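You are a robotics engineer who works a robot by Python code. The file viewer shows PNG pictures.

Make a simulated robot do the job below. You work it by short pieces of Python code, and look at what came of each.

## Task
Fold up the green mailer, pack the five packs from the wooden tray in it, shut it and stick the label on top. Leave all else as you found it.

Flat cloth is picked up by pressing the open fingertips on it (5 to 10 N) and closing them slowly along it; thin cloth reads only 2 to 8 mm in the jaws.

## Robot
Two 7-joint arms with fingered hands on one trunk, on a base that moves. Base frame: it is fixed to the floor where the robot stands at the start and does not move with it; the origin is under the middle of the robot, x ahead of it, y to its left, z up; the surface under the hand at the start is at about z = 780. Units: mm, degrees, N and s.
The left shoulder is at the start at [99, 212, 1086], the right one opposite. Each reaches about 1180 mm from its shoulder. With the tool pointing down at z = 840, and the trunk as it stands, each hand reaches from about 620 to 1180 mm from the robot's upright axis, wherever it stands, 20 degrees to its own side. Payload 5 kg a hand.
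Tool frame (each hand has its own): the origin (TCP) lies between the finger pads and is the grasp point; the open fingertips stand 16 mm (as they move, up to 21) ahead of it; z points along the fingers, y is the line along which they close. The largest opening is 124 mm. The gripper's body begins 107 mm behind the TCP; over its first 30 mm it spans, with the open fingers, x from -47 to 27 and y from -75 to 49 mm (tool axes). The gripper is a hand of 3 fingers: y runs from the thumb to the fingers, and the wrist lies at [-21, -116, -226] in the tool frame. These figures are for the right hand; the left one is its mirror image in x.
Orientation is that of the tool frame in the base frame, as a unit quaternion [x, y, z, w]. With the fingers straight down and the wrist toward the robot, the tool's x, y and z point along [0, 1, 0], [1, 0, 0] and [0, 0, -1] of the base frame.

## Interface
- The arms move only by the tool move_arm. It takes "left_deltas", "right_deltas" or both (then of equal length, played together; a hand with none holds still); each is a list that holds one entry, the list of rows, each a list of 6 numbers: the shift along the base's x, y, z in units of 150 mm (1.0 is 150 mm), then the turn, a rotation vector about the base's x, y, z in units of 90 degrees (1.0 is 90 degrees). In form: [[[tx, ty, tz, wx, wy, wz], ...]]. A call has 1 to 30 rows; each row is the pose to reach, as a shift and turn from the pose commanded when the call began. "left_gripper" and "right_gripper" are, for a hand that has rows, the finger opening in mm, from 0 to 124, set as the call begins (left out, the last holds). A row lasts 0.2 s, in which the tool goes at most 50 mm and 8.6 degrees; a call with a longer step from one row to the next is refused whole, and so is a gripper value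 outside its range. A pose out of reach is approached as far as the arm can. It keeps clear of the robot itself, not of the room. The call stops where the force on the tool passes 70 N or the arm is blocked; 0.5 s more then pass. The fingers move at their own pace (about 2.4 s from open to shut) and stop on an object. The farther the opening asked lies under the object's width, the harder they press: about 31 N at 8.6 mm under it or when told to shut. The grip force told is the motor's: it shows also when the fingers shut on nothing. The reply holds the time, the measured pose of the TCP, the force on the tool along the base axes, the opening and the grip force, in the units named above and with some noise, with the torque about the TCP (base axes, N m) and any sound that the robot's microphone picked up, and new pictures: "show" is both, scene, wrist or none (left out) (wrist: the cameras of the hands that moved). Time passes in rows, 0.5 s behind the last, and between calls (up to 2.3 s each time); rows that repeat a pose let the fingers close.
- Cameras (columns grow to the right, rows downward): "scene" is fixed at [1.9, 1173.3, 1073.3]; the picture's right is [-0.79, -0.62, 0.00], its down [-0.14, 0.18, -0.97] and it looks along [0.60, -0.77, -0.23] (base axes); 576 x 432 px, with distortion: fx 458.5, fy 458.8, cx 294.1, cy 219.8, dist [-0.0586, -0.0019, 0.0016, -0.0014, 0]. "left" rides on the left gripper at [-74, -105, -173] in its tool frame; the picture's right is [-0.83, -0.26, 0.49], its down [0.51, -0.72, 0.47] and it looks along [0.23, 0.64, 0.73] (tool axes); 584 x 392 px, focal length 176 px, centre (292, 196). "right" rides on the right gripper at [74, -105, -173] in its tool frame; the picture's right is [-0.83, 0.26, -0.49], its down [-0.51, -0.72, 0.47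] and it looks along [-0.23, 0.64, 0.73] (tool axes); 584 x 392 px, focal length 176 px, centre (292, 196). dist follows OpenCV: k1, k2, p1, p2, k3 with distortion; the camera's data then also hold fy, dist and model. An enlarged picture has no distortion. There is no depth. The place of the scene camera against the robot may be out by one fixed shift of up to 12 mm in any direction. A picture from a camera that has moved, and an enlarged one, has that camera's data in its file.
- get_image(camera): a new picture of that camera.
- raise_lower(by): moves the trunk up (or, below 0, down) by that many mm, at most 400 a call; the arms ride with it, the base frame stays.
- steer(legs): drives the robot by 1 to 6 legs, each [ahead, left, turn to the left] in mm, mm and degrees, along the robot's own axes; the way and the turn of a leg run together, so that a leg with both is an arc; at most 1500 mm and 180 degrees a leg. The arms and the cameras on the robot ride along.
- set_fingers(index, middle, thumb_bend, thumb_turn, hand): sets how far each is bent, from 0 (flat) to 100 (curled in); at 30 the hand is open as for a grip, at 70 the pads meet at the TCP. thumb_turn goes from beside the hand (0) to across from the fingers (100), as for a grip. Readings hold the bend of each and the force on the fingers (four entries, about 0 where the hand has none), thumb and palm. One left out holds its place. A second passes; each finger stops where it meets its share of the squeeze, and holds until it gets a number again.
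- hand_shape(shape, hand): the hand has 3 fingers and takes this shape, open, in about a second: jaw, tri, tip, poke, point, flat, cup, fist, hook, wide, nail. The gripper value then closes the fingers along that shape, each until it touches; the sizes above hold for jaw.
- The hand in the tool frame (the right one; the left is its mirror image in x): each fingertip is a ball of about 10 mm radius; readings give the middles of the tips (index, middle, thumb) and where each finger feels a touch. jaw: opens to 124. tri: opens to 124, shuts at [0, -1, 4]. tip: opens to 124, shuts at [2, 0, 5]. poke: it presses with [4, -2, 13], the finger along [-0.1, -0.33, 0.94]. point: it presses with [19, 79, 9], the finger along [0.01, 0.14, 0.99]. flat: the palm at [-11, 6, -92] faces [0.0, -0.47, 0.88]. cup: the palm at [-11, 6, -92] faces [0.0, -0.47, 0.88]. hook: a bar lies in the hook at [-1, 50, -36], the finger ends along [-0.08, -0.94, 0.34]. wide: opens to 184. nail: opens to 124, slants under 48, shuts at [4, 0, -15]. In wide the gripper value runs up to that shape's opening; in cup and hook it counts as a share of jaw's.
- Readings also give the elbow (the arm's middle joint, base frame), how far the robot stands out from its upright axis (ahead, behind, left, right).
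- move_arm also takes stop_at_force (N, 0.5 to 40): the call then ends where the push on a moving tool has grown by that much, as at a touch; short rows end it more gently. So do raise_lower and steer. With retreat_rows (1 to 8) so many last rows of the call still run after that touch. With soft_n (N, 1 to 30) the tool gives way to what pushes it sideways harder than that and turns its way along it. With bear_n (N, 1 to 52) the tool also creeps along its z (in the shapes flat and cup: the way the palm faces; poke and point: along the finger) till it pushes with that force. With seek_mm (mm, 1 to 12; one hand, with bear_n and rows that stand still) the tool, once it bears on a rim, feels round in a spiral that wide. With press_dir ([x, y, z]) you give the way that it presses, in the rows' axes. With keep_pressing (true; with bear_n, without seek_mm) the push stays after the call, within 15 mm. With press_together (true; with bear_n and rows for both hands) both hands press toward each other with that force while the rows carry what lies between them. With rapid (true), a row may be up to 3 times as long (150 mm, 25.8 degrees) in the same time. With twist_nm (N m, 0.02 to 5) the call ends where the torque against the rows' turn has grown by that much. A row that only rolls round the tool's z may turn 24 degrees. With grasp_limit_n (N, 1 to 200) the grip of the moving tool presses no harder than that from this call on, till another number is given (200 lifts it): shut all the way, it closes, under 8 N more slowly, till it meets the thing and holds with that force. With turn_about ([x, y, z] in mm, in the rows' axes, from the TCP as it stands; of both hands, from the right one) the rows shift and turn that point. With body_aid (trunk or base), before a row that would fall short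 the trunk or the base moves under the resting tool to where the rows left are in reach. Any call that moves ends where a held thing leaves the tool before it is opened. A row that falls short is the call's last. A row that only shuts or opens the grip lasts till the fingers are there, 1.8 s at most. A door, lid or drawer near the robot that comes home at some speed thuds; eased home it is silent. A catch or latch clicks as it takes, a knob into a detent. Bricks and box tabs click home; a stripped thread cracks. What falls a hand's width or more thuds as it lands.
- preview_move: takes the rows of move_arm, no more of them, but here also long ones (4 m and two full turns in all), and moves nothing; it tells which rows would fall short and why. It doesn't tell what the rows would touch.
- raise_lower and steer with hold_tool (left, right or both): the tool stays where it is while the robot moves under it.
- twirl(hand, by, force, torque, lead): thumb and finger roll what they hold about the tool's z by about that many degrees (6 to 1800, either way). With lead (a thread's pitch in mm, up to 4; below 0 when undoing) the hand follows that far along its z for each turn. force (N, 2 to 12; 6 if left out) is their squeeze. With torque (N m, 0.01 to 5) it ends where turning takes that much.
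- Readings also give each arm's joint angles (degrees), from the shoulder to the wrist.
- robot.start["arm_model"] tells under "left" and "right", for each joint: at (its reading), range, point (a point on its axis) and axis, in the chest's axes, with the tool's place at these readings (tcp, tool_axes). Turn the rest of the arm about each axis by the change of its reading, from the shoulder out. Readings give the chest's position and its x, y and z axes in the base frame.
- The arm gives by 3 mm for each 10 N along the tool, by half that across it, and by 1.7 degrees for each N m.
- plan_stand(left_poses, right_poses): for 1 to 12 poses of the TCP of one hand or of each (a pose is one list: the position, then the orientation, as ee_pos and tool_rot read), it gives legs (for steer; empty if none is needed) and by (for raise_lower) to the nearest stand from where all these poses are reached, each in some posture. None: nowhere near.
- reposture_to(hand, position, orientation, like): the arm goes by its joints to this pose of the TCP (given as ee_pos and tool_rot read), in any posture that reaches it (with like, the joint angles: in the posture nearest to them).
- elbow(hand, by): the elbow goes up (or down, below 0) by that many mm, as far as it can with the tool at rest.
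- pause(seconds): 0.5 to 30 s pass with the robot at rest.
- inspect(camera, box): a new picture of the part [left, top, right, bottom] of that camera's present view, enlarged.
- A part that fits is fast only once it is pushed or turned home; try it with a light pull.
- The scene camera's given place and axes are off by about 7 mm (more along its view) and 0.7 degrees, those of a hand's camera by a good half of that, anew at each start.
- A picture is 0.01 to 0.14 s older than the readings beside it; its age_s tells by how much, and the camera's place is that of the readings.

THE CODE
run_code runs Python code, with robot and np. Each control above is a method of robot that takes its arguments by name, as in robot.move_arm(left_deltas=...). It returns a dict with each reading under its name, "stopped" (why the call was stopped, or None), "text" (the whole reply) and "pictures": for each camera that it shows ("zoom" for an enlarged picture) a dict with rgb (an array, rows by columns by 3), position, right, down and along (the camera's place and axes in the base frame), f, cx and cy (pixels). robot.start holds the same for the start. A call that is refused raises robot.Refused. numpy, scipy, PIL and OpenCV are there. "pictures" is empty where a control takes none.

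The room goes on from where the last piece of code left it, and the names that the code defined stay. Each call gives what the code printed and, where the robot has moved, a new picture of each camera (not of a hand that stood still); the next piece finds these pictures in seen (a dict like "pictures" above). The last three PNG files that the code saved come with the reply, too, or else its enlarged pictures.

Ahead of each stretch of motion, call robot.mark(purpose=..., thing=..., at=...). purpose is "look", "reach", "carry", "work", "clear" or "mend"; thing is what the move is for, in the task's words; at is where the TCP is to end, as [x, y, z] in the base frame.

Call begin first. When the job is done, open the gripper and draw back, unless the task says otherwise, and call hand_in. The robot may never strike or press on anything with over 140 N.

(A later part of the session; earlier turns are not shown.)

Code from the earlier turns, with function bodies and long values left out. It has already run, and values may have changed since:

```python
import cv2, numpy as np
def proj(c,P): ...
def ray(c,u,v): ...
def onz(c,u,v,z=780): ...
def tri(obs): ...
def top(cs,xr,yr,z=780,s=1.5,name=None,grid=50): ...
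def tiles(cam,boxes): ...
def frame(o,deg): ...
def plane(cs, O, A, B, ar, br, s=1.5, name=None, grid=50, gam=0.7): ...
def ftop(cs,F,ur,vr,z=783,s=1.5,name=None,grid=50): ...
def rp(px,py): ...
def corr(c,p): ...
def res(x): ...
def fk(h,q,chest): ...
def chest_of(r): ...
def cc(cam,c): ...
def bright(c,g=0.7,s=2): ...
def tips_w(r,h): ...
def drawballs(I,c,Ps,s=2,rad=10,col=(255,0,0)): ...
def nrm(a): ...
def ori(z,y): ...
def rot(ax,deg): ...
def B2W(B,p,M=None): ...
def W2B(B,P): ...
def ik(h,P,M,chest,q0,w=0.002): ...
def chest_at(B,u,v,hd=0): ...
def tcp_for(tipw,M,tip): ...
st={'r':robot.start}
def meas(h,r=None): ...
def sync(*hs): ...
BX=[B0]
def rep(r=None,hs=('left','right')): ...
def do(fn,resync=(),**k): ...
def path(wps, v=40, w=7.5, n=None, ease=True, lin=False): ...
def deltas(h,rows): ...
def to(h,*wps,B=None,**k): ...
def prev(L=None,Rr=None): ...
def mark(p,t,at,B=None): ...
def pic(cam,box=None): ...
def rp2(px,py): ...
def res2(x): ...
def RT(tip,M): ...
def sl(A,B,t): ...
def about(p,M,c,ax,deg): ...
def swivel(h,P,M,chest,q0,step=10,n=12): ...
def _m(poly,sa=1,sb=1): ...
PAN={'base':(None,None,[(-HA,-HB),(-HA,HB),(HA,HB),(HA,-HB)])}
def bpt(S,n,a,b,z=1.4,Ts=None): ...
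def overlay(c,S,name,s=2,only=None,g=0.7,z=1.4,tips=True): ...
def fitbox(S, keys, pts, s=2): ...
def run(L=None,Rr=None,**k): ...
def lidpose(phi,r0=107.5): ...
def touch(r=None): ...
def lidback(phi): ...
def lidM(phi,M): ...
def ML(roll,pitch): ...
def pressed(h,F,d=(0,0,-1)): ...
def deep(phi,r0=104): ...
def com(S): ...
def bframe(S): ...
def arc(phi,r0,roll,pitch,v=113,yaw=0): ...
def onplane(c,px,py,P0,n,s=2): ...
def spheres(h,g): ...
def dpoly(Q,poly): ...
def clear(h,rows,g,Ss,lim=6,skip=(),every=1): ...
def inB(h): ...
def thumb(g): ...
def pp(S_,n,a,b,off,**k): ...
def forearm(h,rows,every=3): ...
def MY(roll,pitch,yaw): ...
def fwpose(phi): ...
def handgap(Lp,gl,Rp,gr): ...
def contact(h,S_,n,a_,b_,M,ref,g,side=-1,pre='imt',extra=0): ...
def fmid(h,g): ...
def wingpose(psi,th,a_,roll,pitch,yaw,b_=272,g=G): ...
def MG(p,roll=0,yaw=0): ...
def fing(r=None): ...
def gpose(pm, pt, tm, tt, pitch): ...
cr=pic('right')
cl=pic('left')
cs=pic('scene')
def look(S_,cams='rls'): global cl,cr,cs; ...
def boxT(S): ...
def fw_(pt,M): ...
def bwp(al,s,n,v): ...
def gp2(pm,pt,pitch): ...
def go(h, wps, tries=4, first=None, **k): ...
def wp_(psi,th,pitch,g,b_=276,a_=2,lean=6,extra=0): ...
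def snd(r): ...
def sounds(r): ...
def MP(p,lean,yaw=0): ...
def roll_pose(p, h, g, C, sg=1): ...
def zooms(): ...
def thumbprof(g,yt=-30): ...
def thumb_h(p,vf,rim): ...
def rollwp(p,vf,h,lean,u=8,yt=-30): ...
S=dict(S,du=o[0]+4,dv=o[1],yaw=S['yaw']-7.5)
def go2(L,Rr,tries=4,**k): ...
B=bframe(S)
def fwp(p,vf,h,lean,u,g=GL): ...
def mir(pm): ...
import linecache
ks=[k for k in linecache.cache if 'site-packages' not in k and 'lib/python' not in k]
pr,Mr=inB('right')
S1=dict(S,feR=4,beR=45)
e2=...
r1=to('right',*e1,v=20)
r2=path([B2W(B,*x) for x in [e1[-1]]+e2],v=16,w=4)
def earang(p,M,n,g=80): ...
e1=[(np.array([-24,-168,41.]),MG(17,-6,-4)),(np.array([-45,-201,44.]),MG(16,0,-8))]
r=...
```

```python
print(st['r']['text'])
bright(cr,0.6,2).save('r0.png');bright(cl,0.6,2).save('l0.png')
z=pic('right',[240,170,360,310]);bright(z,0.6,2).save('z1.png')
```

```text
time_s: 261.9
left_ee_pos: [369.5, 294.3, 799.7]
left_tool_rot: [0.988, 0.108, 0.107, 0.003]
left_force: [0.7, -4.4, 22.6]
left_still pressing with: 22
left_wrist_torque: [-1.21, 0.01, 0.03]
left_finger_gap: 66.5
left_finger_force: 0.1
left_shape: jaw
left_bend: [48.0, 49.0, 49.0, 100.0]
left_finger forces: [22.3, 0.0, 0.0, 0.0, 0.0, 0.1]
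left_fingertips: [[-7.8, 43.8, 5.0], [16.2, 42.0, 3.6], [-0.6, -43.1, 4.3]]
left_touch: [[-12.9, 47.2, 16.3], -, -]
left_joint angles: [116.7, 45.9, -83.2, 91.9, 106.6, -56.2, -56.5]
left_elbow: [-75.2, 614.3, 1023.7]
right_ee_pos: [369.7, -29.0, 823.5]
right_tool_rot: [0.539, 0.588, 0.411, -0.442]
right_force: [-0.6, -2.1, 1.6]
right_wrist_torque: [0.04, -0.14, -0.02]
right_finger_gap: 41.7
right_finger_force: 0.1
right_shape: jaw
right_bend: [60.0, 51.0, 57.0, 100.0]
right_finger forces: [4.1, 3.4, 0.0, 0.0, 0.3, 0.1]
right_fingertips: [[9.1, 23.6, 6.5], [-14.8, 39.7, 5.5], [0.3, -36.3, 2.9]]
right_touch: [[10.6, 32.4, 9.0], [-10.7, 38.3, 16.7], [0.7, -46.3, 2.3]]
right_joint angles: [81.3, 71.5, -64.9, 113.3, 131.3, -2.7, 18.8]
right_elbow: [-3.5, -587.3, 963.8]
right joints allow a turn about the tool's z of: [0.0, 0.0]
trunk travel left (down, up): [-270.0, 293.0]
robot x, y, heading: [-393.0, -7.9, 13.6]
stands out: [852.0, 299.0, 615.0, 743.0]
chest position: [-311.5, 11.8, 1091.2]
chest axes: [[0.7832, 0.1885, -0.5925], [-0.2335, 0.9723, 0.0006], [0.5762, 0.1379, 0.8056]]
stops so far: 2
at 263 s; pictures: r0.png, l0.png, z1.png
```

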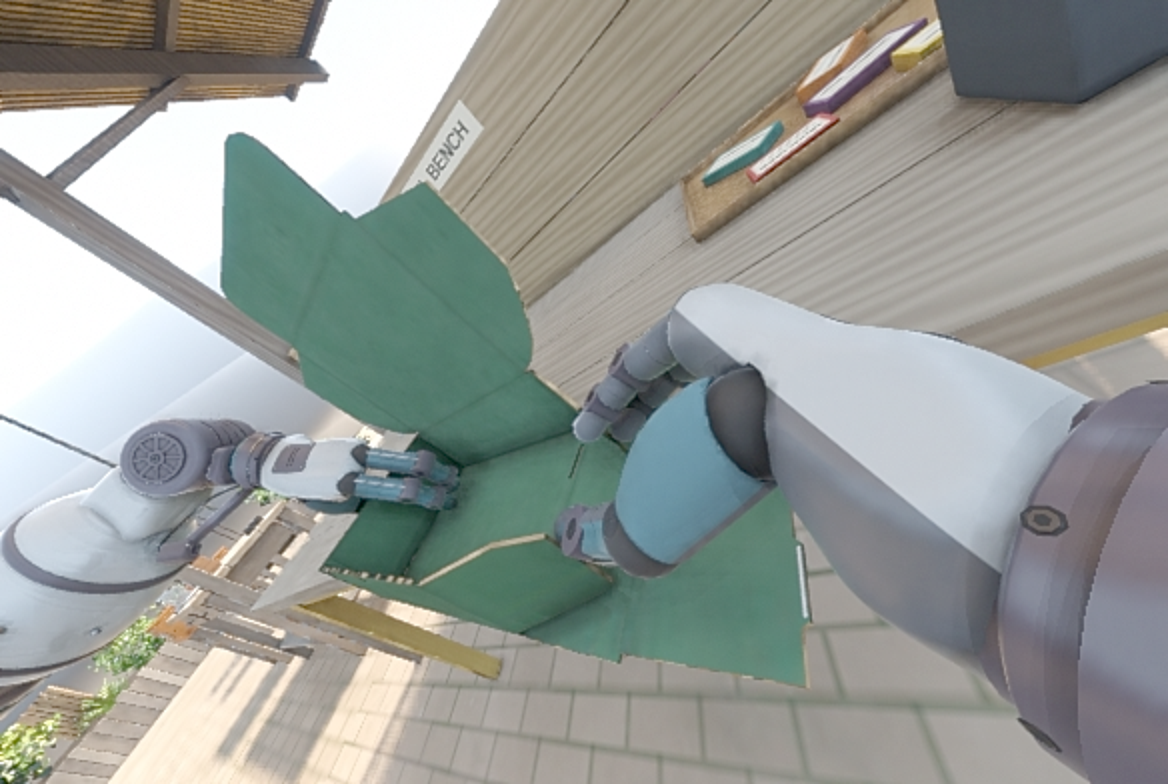

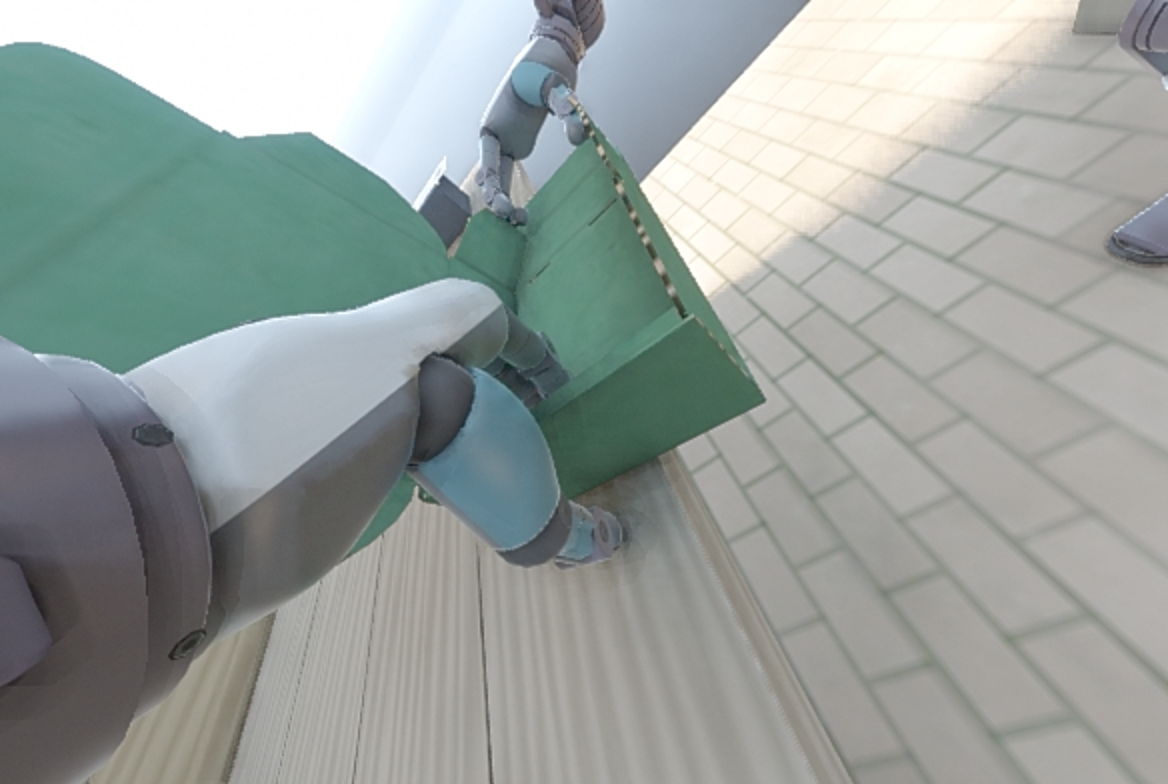

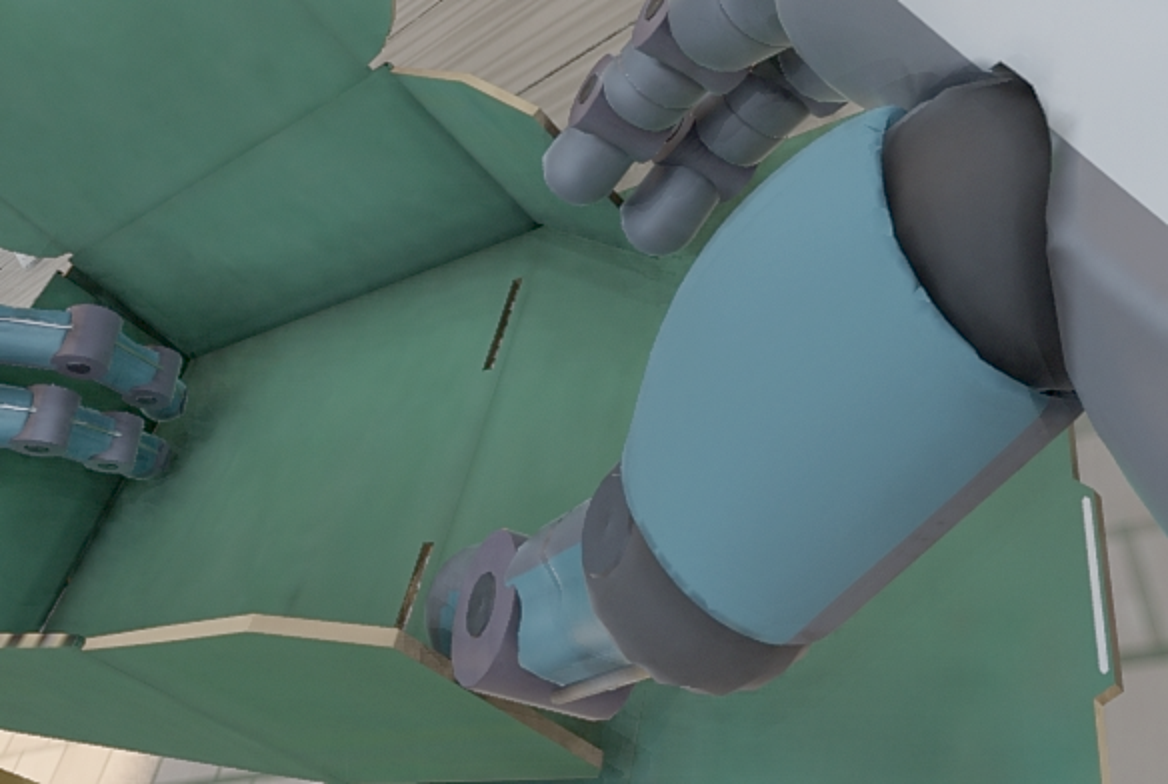

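```python
S2=dict(S,yaw=-9,feR=15,beR=35)
pts=[(cr,'iR',-78.5,-288.7,806,686),(cr,'oR',-85.4,-206.5,620,661),(cr,'base',-83.7,-127.8,524,634),(cr,'fw',-162,-125.5,420,585),(cr,'bw',162,-125.5,530,370),(cr,'lid',327,-117.4,356,217),(cr,'dR',295.3,-185.6,425,182),(cl,'oL',-85.4,127.8,765,401),(cl,'oL',-85.4,206.5,693,316),(cr,'feR',-144.3,-204.2,546,535),(cr,'feR',-90,-204.2,612,578),(cr,'beR',156.5,-180,572,402),(cr,'iL',-81.5,213,322,568)]
S2=fitbox(S2,['du','dv','yaw','bw','fw','lid','feR','beR'],pts)
overlay(cr,S2,'r.png');overlay(cl,S2,'l.png');overlay(cs,S2,'s.png')
```

```text
{'du': np.float64(-111.2), 'dv': np.float64(-0.9), 'yaw': np.float64(-9.6), 'bw': np.float64(96.7), 'fw': np.float64(90.6), 'lid': np.float64(-12.4), 'feR': np.float64(24.6), 'beR': np.float64(31.7)} res mm [ 0.9 -0.7 -0.3  0.4  0.7 -0.1 -2.2 -1.2 -1.7  8.2 -4.  -4.9  3.7  1.4 -2.6 -1.4 -3.3 -0.4 -1.2 -0.9  0.8  0.6 -7.8 -5.   0.5  1.5]
at 263 s; pictures: r.png, l.png, s.png
```

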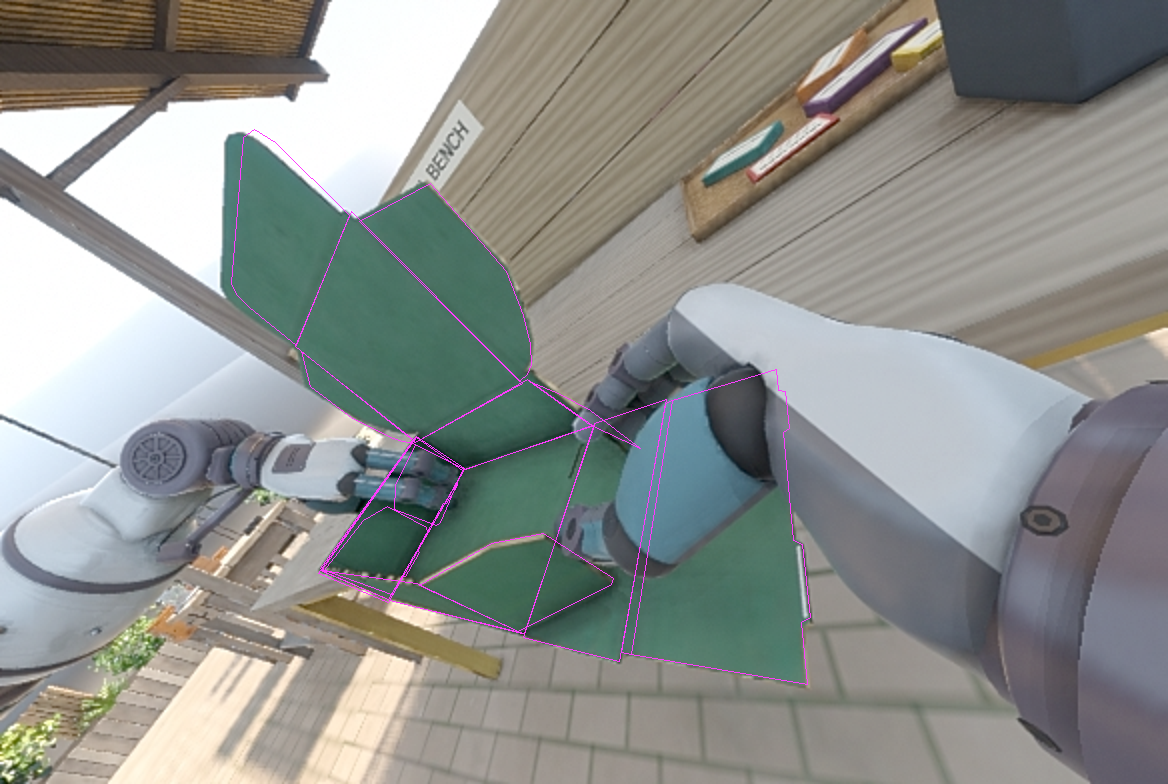

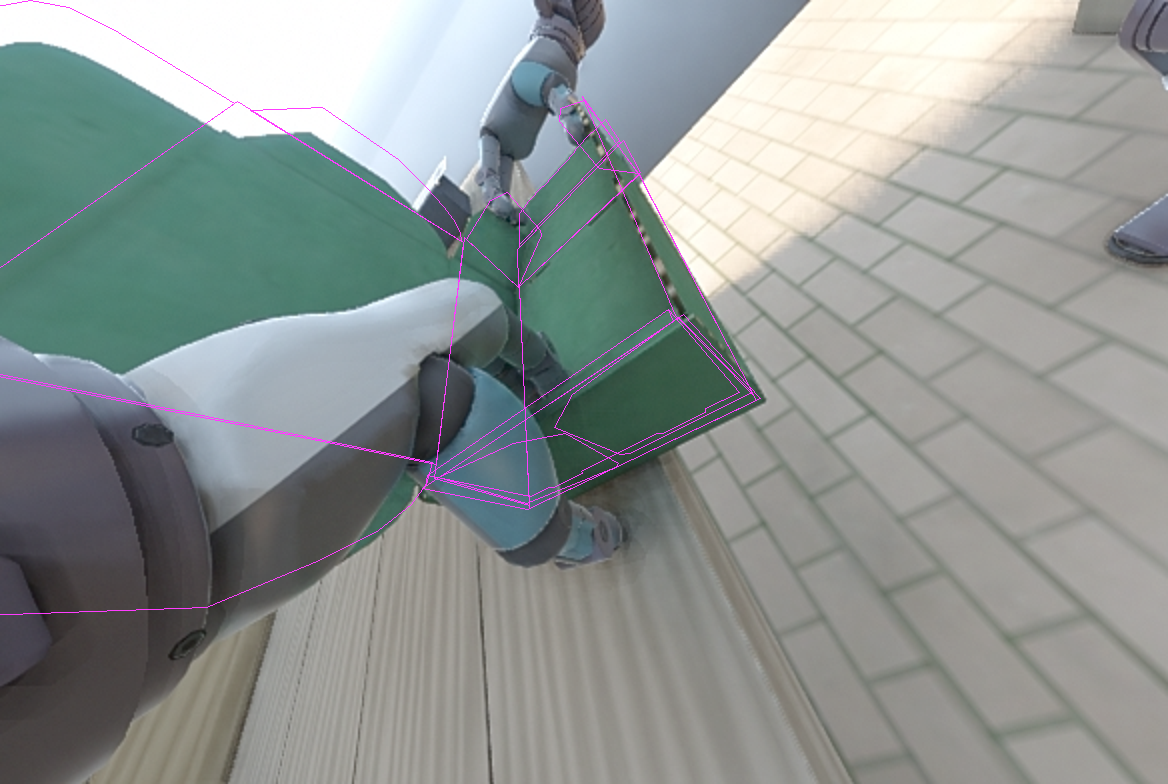

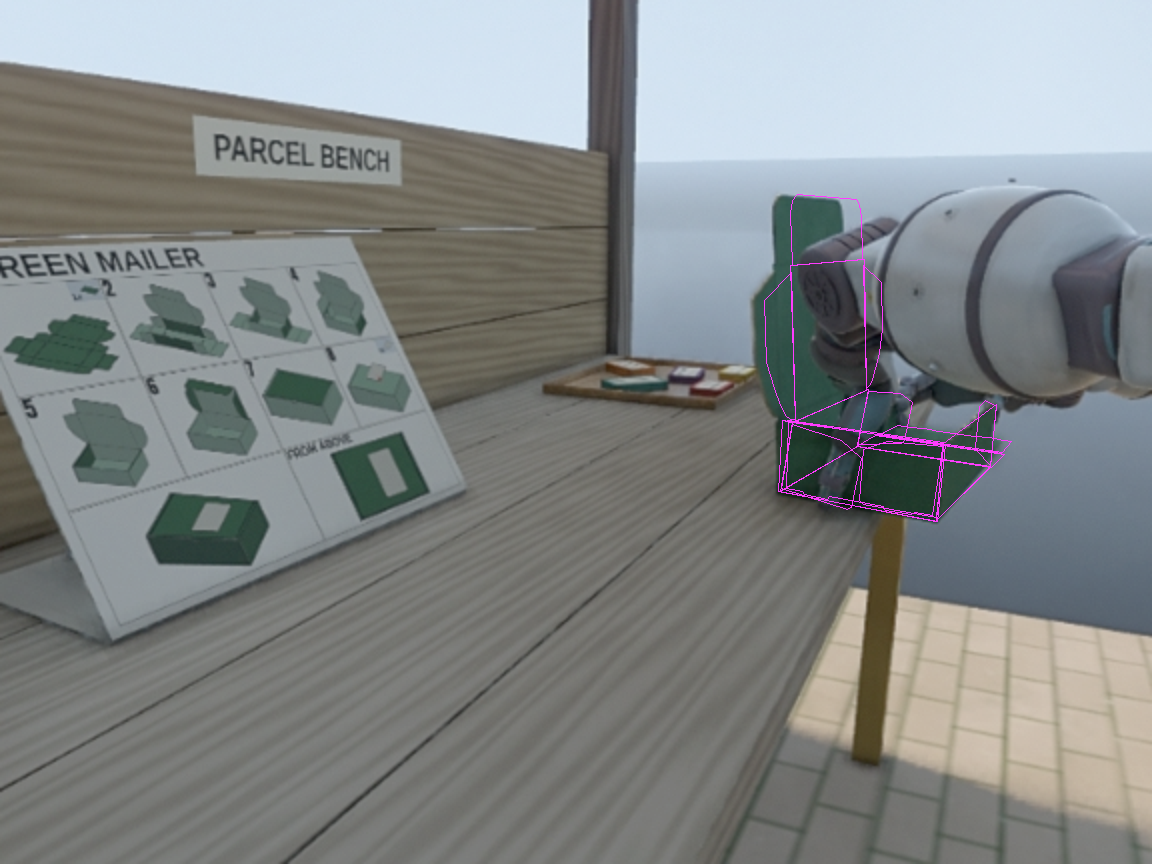

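```python
pts=[(cr,'iR',-78.5,-288.7,806,686),(cr,'oR',-85.4,-206.5,620,661),(cr,'base',-83.7,-127.8,524,634),(cr,'lid',327,-117.4,356,217),(cr,'dR',295.3,-185.6,425,182),(cr,'iL',-81.5,213,322,568),
(z,'base',82.3,-124.5,541,226),(z,'bw',162,-125.5,388,65),(z,'bw',162,125.5,70,255),(z,'base',82.3,119,190,357),(z,'base',60,-121,518,280),(z,'base',29,-121,487,370),(z,'base',-29,-121,428,543),(z,'beR',156.5,-180,465,78),(z,'beR',144.3,-204.2,545,115),(z,'fw',-161,-124.5,85,642),(z,'feR',-156.5,-180,253,622),(z,'feR',-144.3,-204.2,400,637),(z,'feR',-90,-204.2,598,755)]
S3=fitbox(dict(S2,bw=86,lid=0),['du','dv','yaw','bw','fw','lid','feR','beR','rx','ry','oR'],pts)
overlay(cr,S3,'r.png');overlay(z,S3,'z1.png');overlay(cs,S3,'s.png')
```

```text
{'du': np.float64(-108.8), 'dv': np.float64(6.2), 'yaw': np.float64(-9.2), 'bw': np.float64(85.3), 'fw': np.float64(92.8), 'lid': np.float64(1.9), 'feR': np.float64(7.8), 'beR': np.float64(27.6), 'rx': np.float64(0.1), 'ry': np.float64(-0.6), 'oR': np.float64(-7.5)} res mm [-0.2 -1.3  2.2 -1.3 -2.1 -3.8 -3.1 -3.1  4.   3.1  0.2  3.1  0.7  2.3 -1.1  1.   1.   1.   7.4 -1.7 -0.1  2.9  0.8  0.4 -0.6  4.5  0.4  0.1 -1.4
 -1.  -1.4  0.2 -0.3 -1.1 -1.6 -1.2  0.2  1.3]
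at 263 s; pictures: r.png, z1.png, s.png
```

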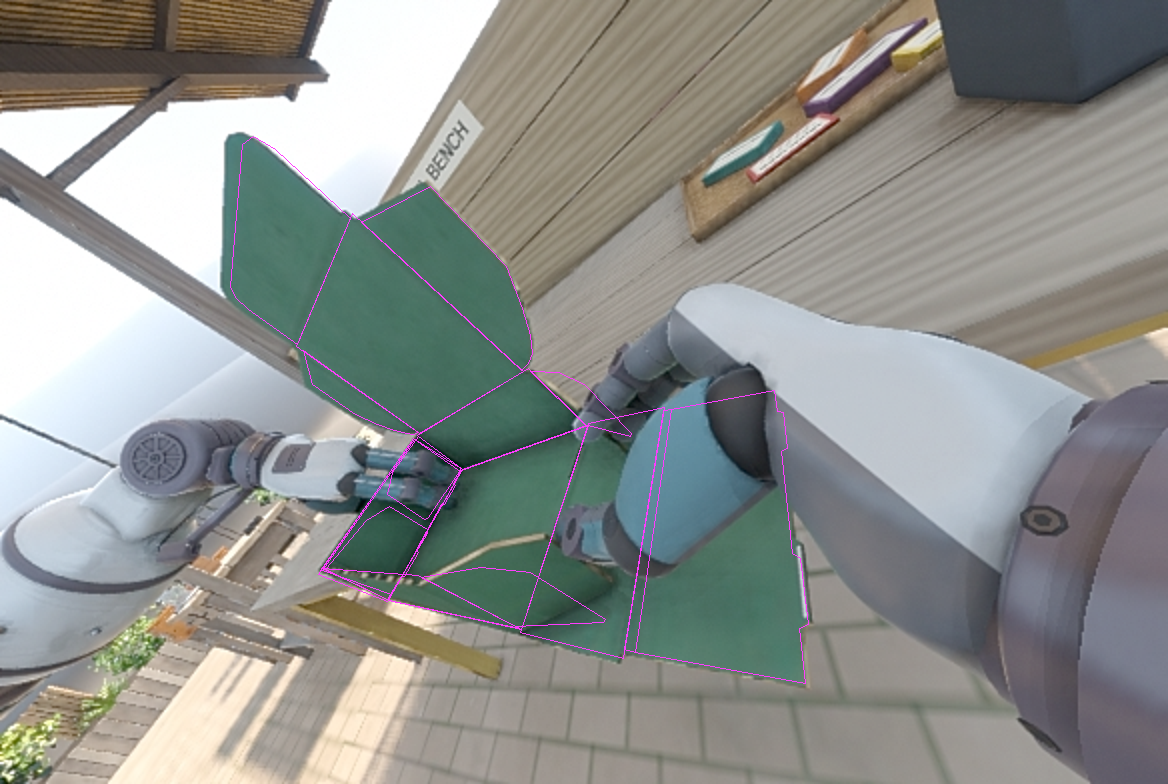

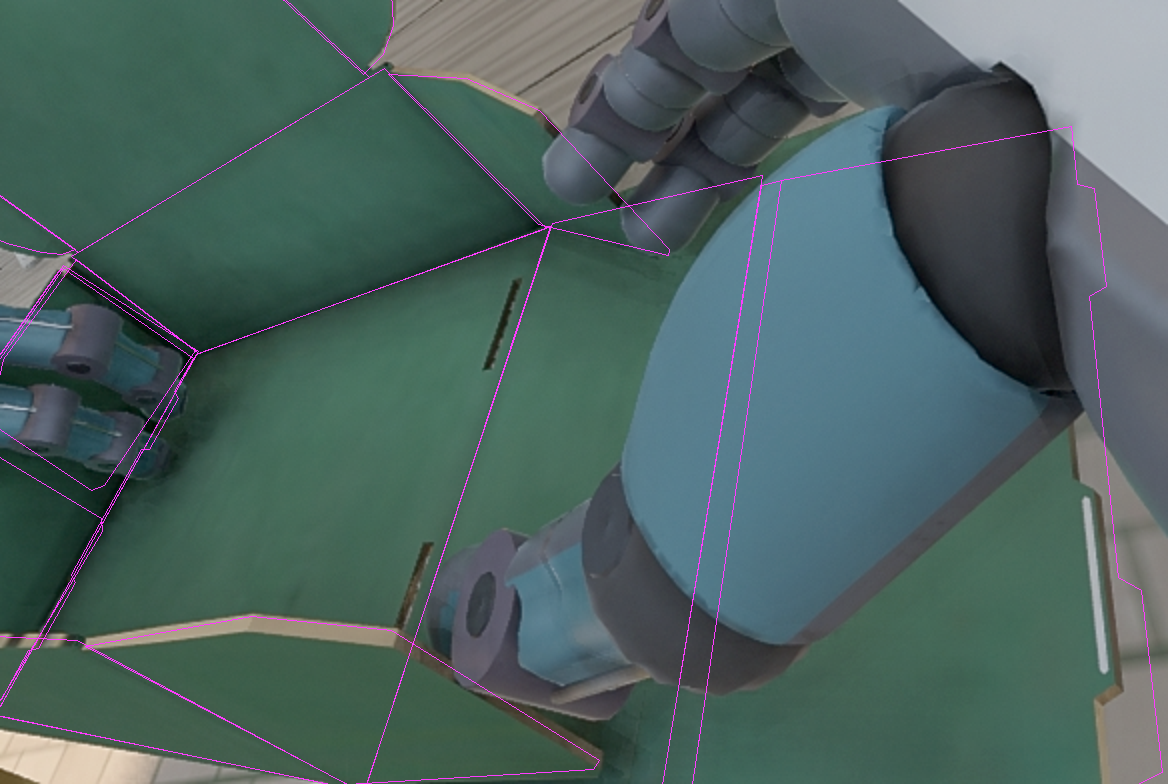

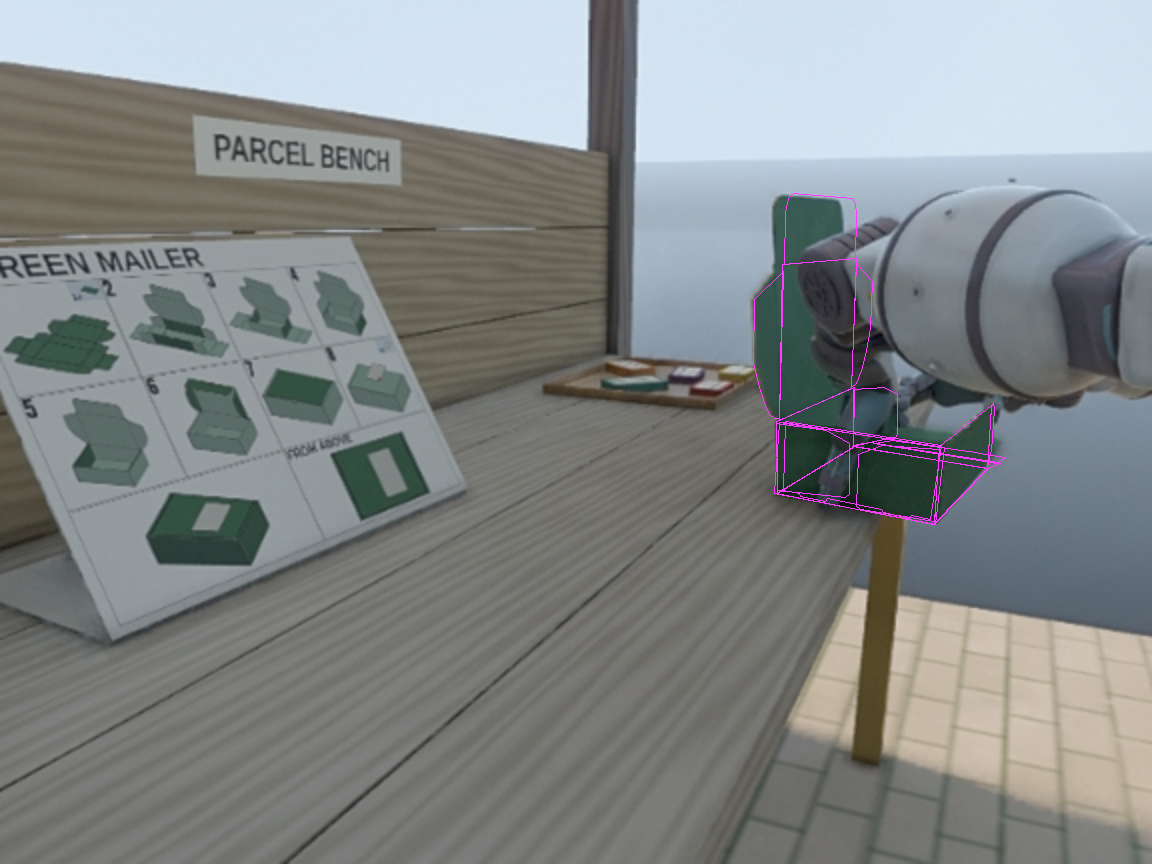

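```python
r=robot.get_image(camera='right');print(r['text'])
cr=pic('right');cl=pic('left');cs=pic('scene')
bright(cr,0.6,2).save('r0.png');bright(cl,0.6,2).save('l0.png')
z3=pic('scene',[360,85,520,275]);bright(z3,0.5,2).save('z3.png')
```

```text
taken
at 263 s; pictures: r0.png, l0.png, z3.png
```

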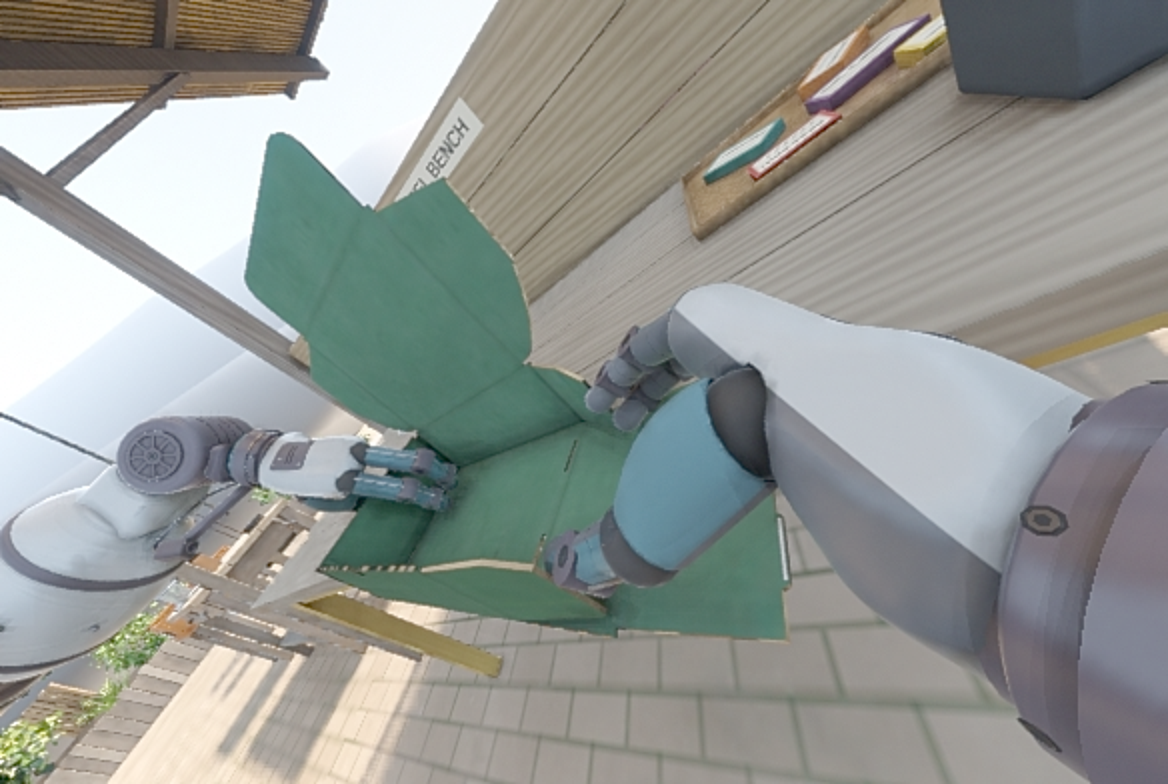

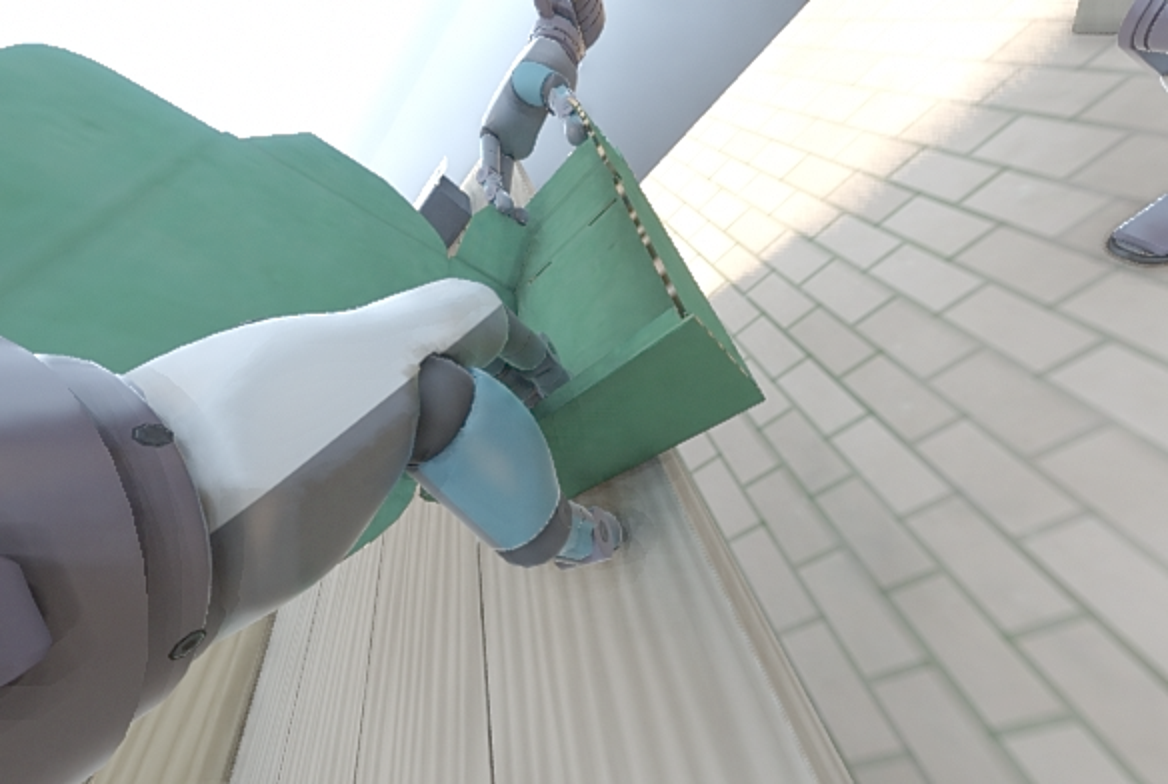

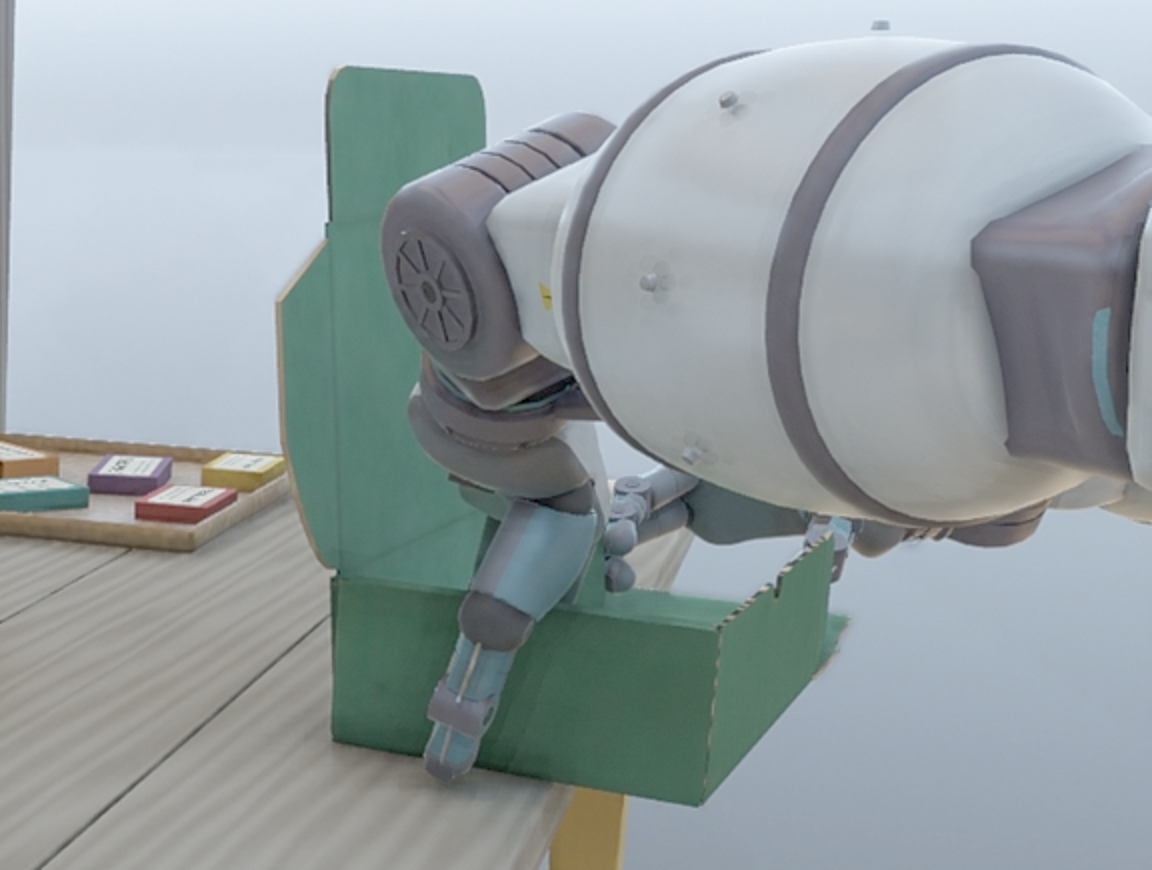

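```python
ptz=[p for p in pts if p[0] is z]
pts=[(cr,'iR',-78.5,-288.7,787,640),(cr,'oR',-85.4,-206.5,616,636),(cr,'lid',327,-117.4,376,210),(cr,'dR',295.3,-185.6,443,178),(cr,'iL',-81.5,213,318,569),(cr,'tuck',399.5,-93,278,133)]+ptz
S3=fitbox(dict(S2,bw=86,lid=0),['du','dv','yaw','bw','fw','lid','feR','beR'],pts)
ps=[(z3,'oL',-85.4,127.8,703,805),(z3,'oL',-85.4,206.5,720,630),(z3,'oL',85.4,127.8,333,742),(z3,'oL',85.4,206.5,335,577),(z3,'dL',295.3,185.6,278,302),(z3,'lid',327,117.4,328,224),(z3,'fw',-162,-125.5,778,592),(z3,'iR',-78.5,-288.7,850,617)]
S4=fitbox(S3,['du','dv','yaw','bw','fw','lid'],ps)
S5=fitbox(S3,['du','dv','yaw','bw','fw','lid','feR','beR'],pts+ps)
overlay(cr,S5,'r.png');overlay(cl,S5,'l.png');overlay(z3,S5,'s.png')
```

```text
{'du': np.float64(-109.5), 'dv': np.float64(6.5), 'yaw': np.float64(-7.9), 'bw': np.float64(84.6), 'fw': np.float64(90.7), 'lid': np.float64(-2.1), 'feR': np.float64(5.2), 'beR': np.float64(29.9)} res mm [ 0.4 -0.1 -0.5 -0.  -3.1 -5.9  3.3 -0.5  3.2 -0.9 -0.1  3.8  0.2  1.5 -0.4 -0.4 -1.1  3.5  4.4  2.1 -0.4  1.7  0.9 -1.3  0.1  1.9 -0.3 -1.  -2.9
 -2.  -1.6 -0.6 -0.7 -0.7 -1.6 -0.6  1.1  0.5]
{'du': np.float64(-111.1), 'dv': np.float64(17.8), 'yaw': np.float64(-8.3), 'bw': np.float64(90.1), 'fw': np.float64(114.0), 'lid': np.float64(-7.1)} res mm [  0.4   4.9   1.4   3.7  -1.9   2.5   1.9   3.9  -1.6   1.7   1.5   0.8  -7.2 -25.6   5.3   5.8]
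{'du': np.float64(-108.9), 'dv': np.float64(7.2), 'yaw': np.float64(-7.9), 'bw': np.float64(85.7), 'fw': np.float64(95.9), 'lid': np.float64(-2.9), 'feR': np.float64(2.1), 'beR': np.float64(29.0)} res mm [ -0.8  -0.9  -1.1  -0.8  -4.8  -4.8   1.9   0.5   3.6  -1.8  -2.7   4.9  -0.2   1.3  -1.2   0.4  -2.    4.3   4.4   1.7  -0.8   1.5   0.5  -1.6
  -0.3   1.4  -0.2  -0.5  -2.4  -1.8   3.4  -9.7   1.4  -5.2  -0.9  -2.2  -0.    5.   -0.1   1.3   0.8   1.   -0.9  -0.4   3.    1.8  -6.2   0.8
  -4.    0.4  18.3 -31.9   0.9   2.7]
at 263 s; pictures: r.png, l.png, s.png
```

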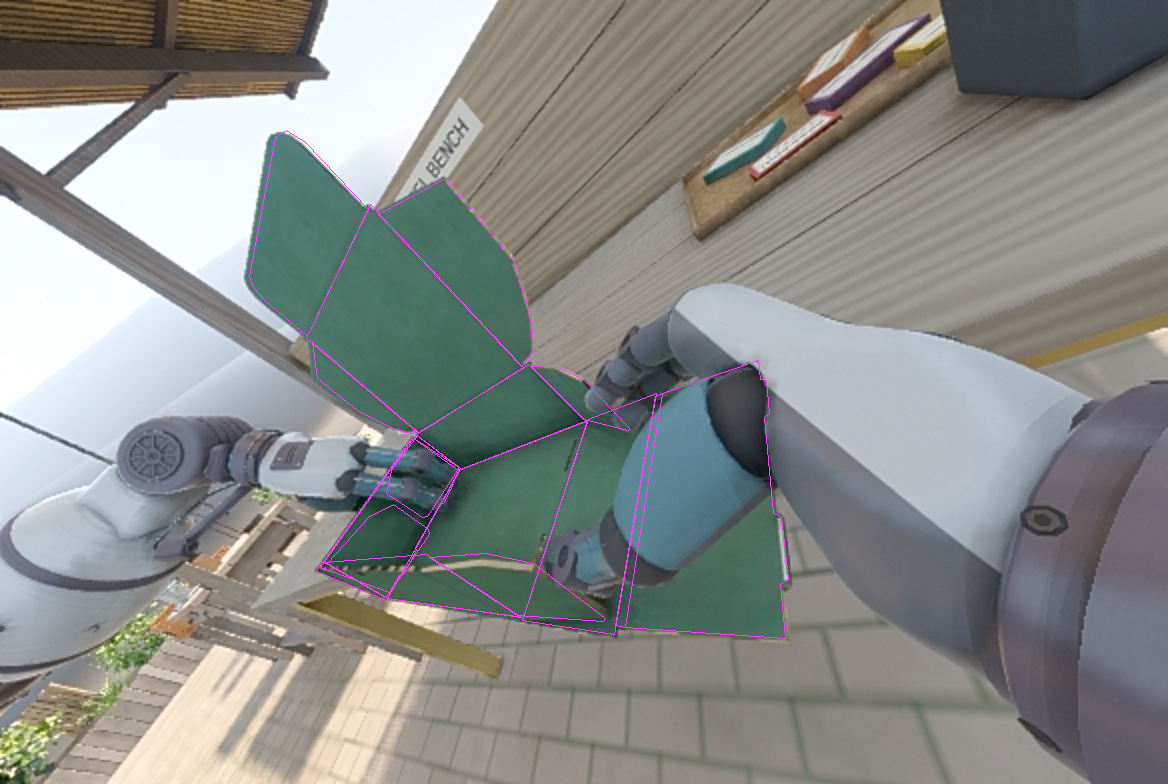

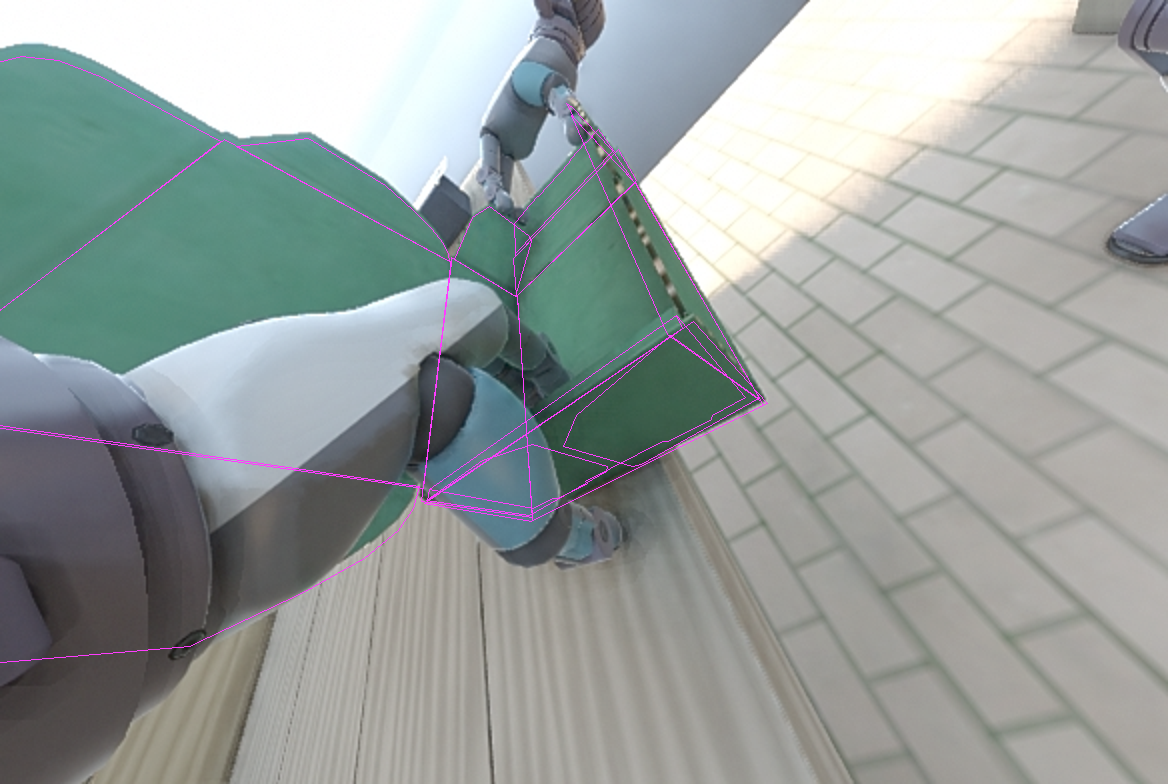

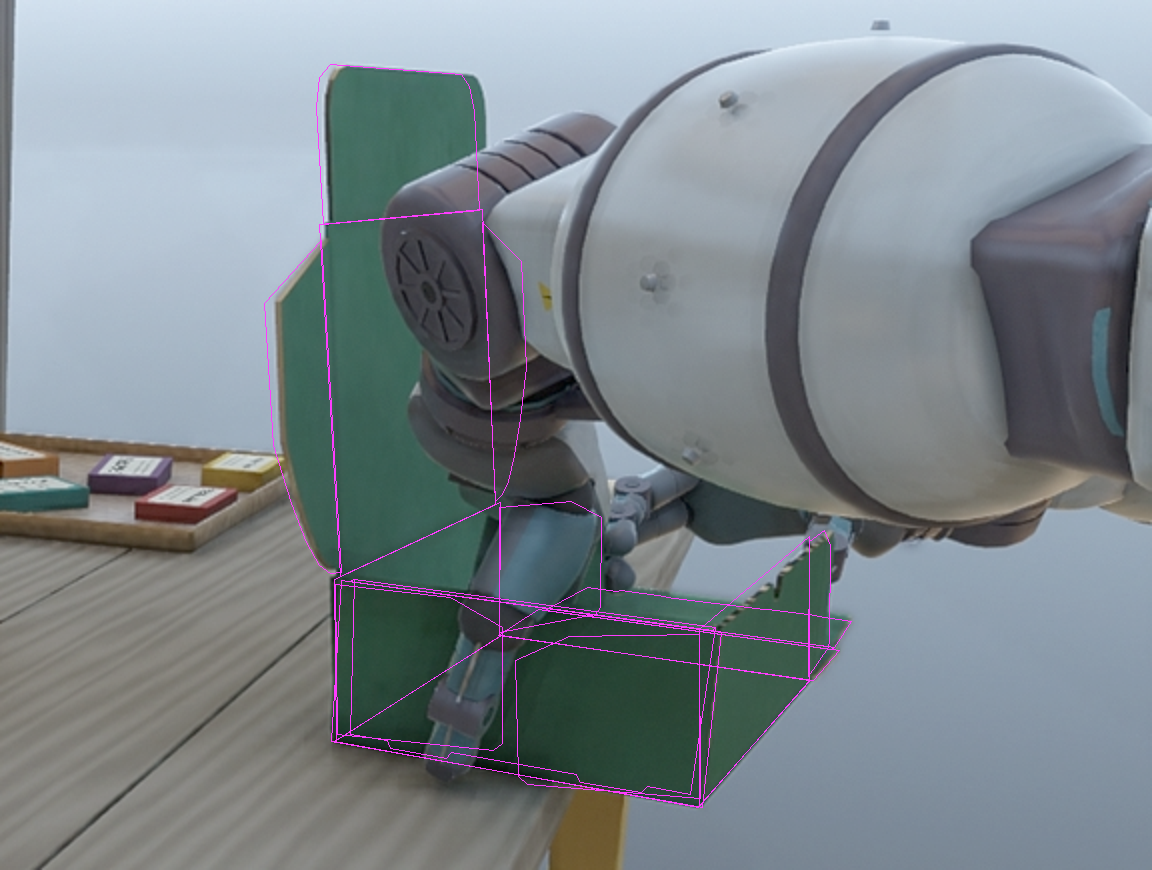

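```python
S=dict(S3,bw=85.5,lid=-1);B=bframe(S);BX[0]=B
pr,Mr=inB('right');print(pr,Mr)
e1=[(np.array([-12,-222,44.]),MG(16,0,-3)),(np.array([-30,-224,44.]),MG(16,0,-7))]
mark('mend','right ears of the green mailer',e1[-1][0])
r=go('right',e1,v=12,w=4);fing()
S1=dict(S,feR=20,beR=40)
cr=pic('right');overlay(cr,S1,'r.png')
z=pic('right',[240,170,360,310]);overlay(z,S1,'z1.png',g=0.6)
```

```text
[ -11.61 -206.99   44.  ] [[ 0.01  1.    0.02]
 [ 0.28 -0.02  0.96]
 [ 0.96 -0.   -0.28]]
t 264.4 stopped None []
  left tcp [ 22.02 120.89  19.3 ] err [ 1.73  3.25 -1.5 ] 0.3 F [-0.69  9.31 23.6 ] gap 62.4 grip 0.0 ff [23.5, 0.0, 0.0, 0.1, 0.0, 0.1]
    tips [[18.6, 80.9, 13.7], [43.7, 81.3, 19.8], [17.0, 163.6, 14.4]] q [117.1, 46.1, -83.5, 91.9, 105.9, -56.7, -56.1] elb [-389.  477.  243.]
  right tcp [ -29.37 -223.73   42.7 ] err [ 0.63  0.27 -1.3 ] 0.2 F [ 0.27 -0.33  0.4 ] gap 78.8 grip 0.1 ff [0.0, 0.0, 0.0, 0.0, 0.4, 0.0]
    tips [[21.8, -224.1, 51.0], [20.4, -229.0, 26.6], [-79.8, -215.1, 41.5]] q [89.2, 76.1, -77.2, 118.7, 134.5, 7.9, 18.2] elb [-452. -743.  216.]
['left_bend: [51.0, 49.0, 50.0, 100.0]', 'left_fingertips: [[-9.4, 39.2, 4.3], [16.2, 42.0, 3.6], [-0.6, -43.1, 4.3]]', 'left_touch: [[-15.0, 40.8, 15.9], -, -]', 'right_bend: [44.0, 44.0, 45.0, 99.0]', 'right_fingertips: [[9.4, 50.9, 3.3], [-15.4, 50.0, 5.1], [-0.3, -51.1, 2.7]]', 'right_touch: [-, -, [4.8, -59.6, 9.1]]']
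at 264 s; pictures: scene, right, left, r.png, z1.png
```

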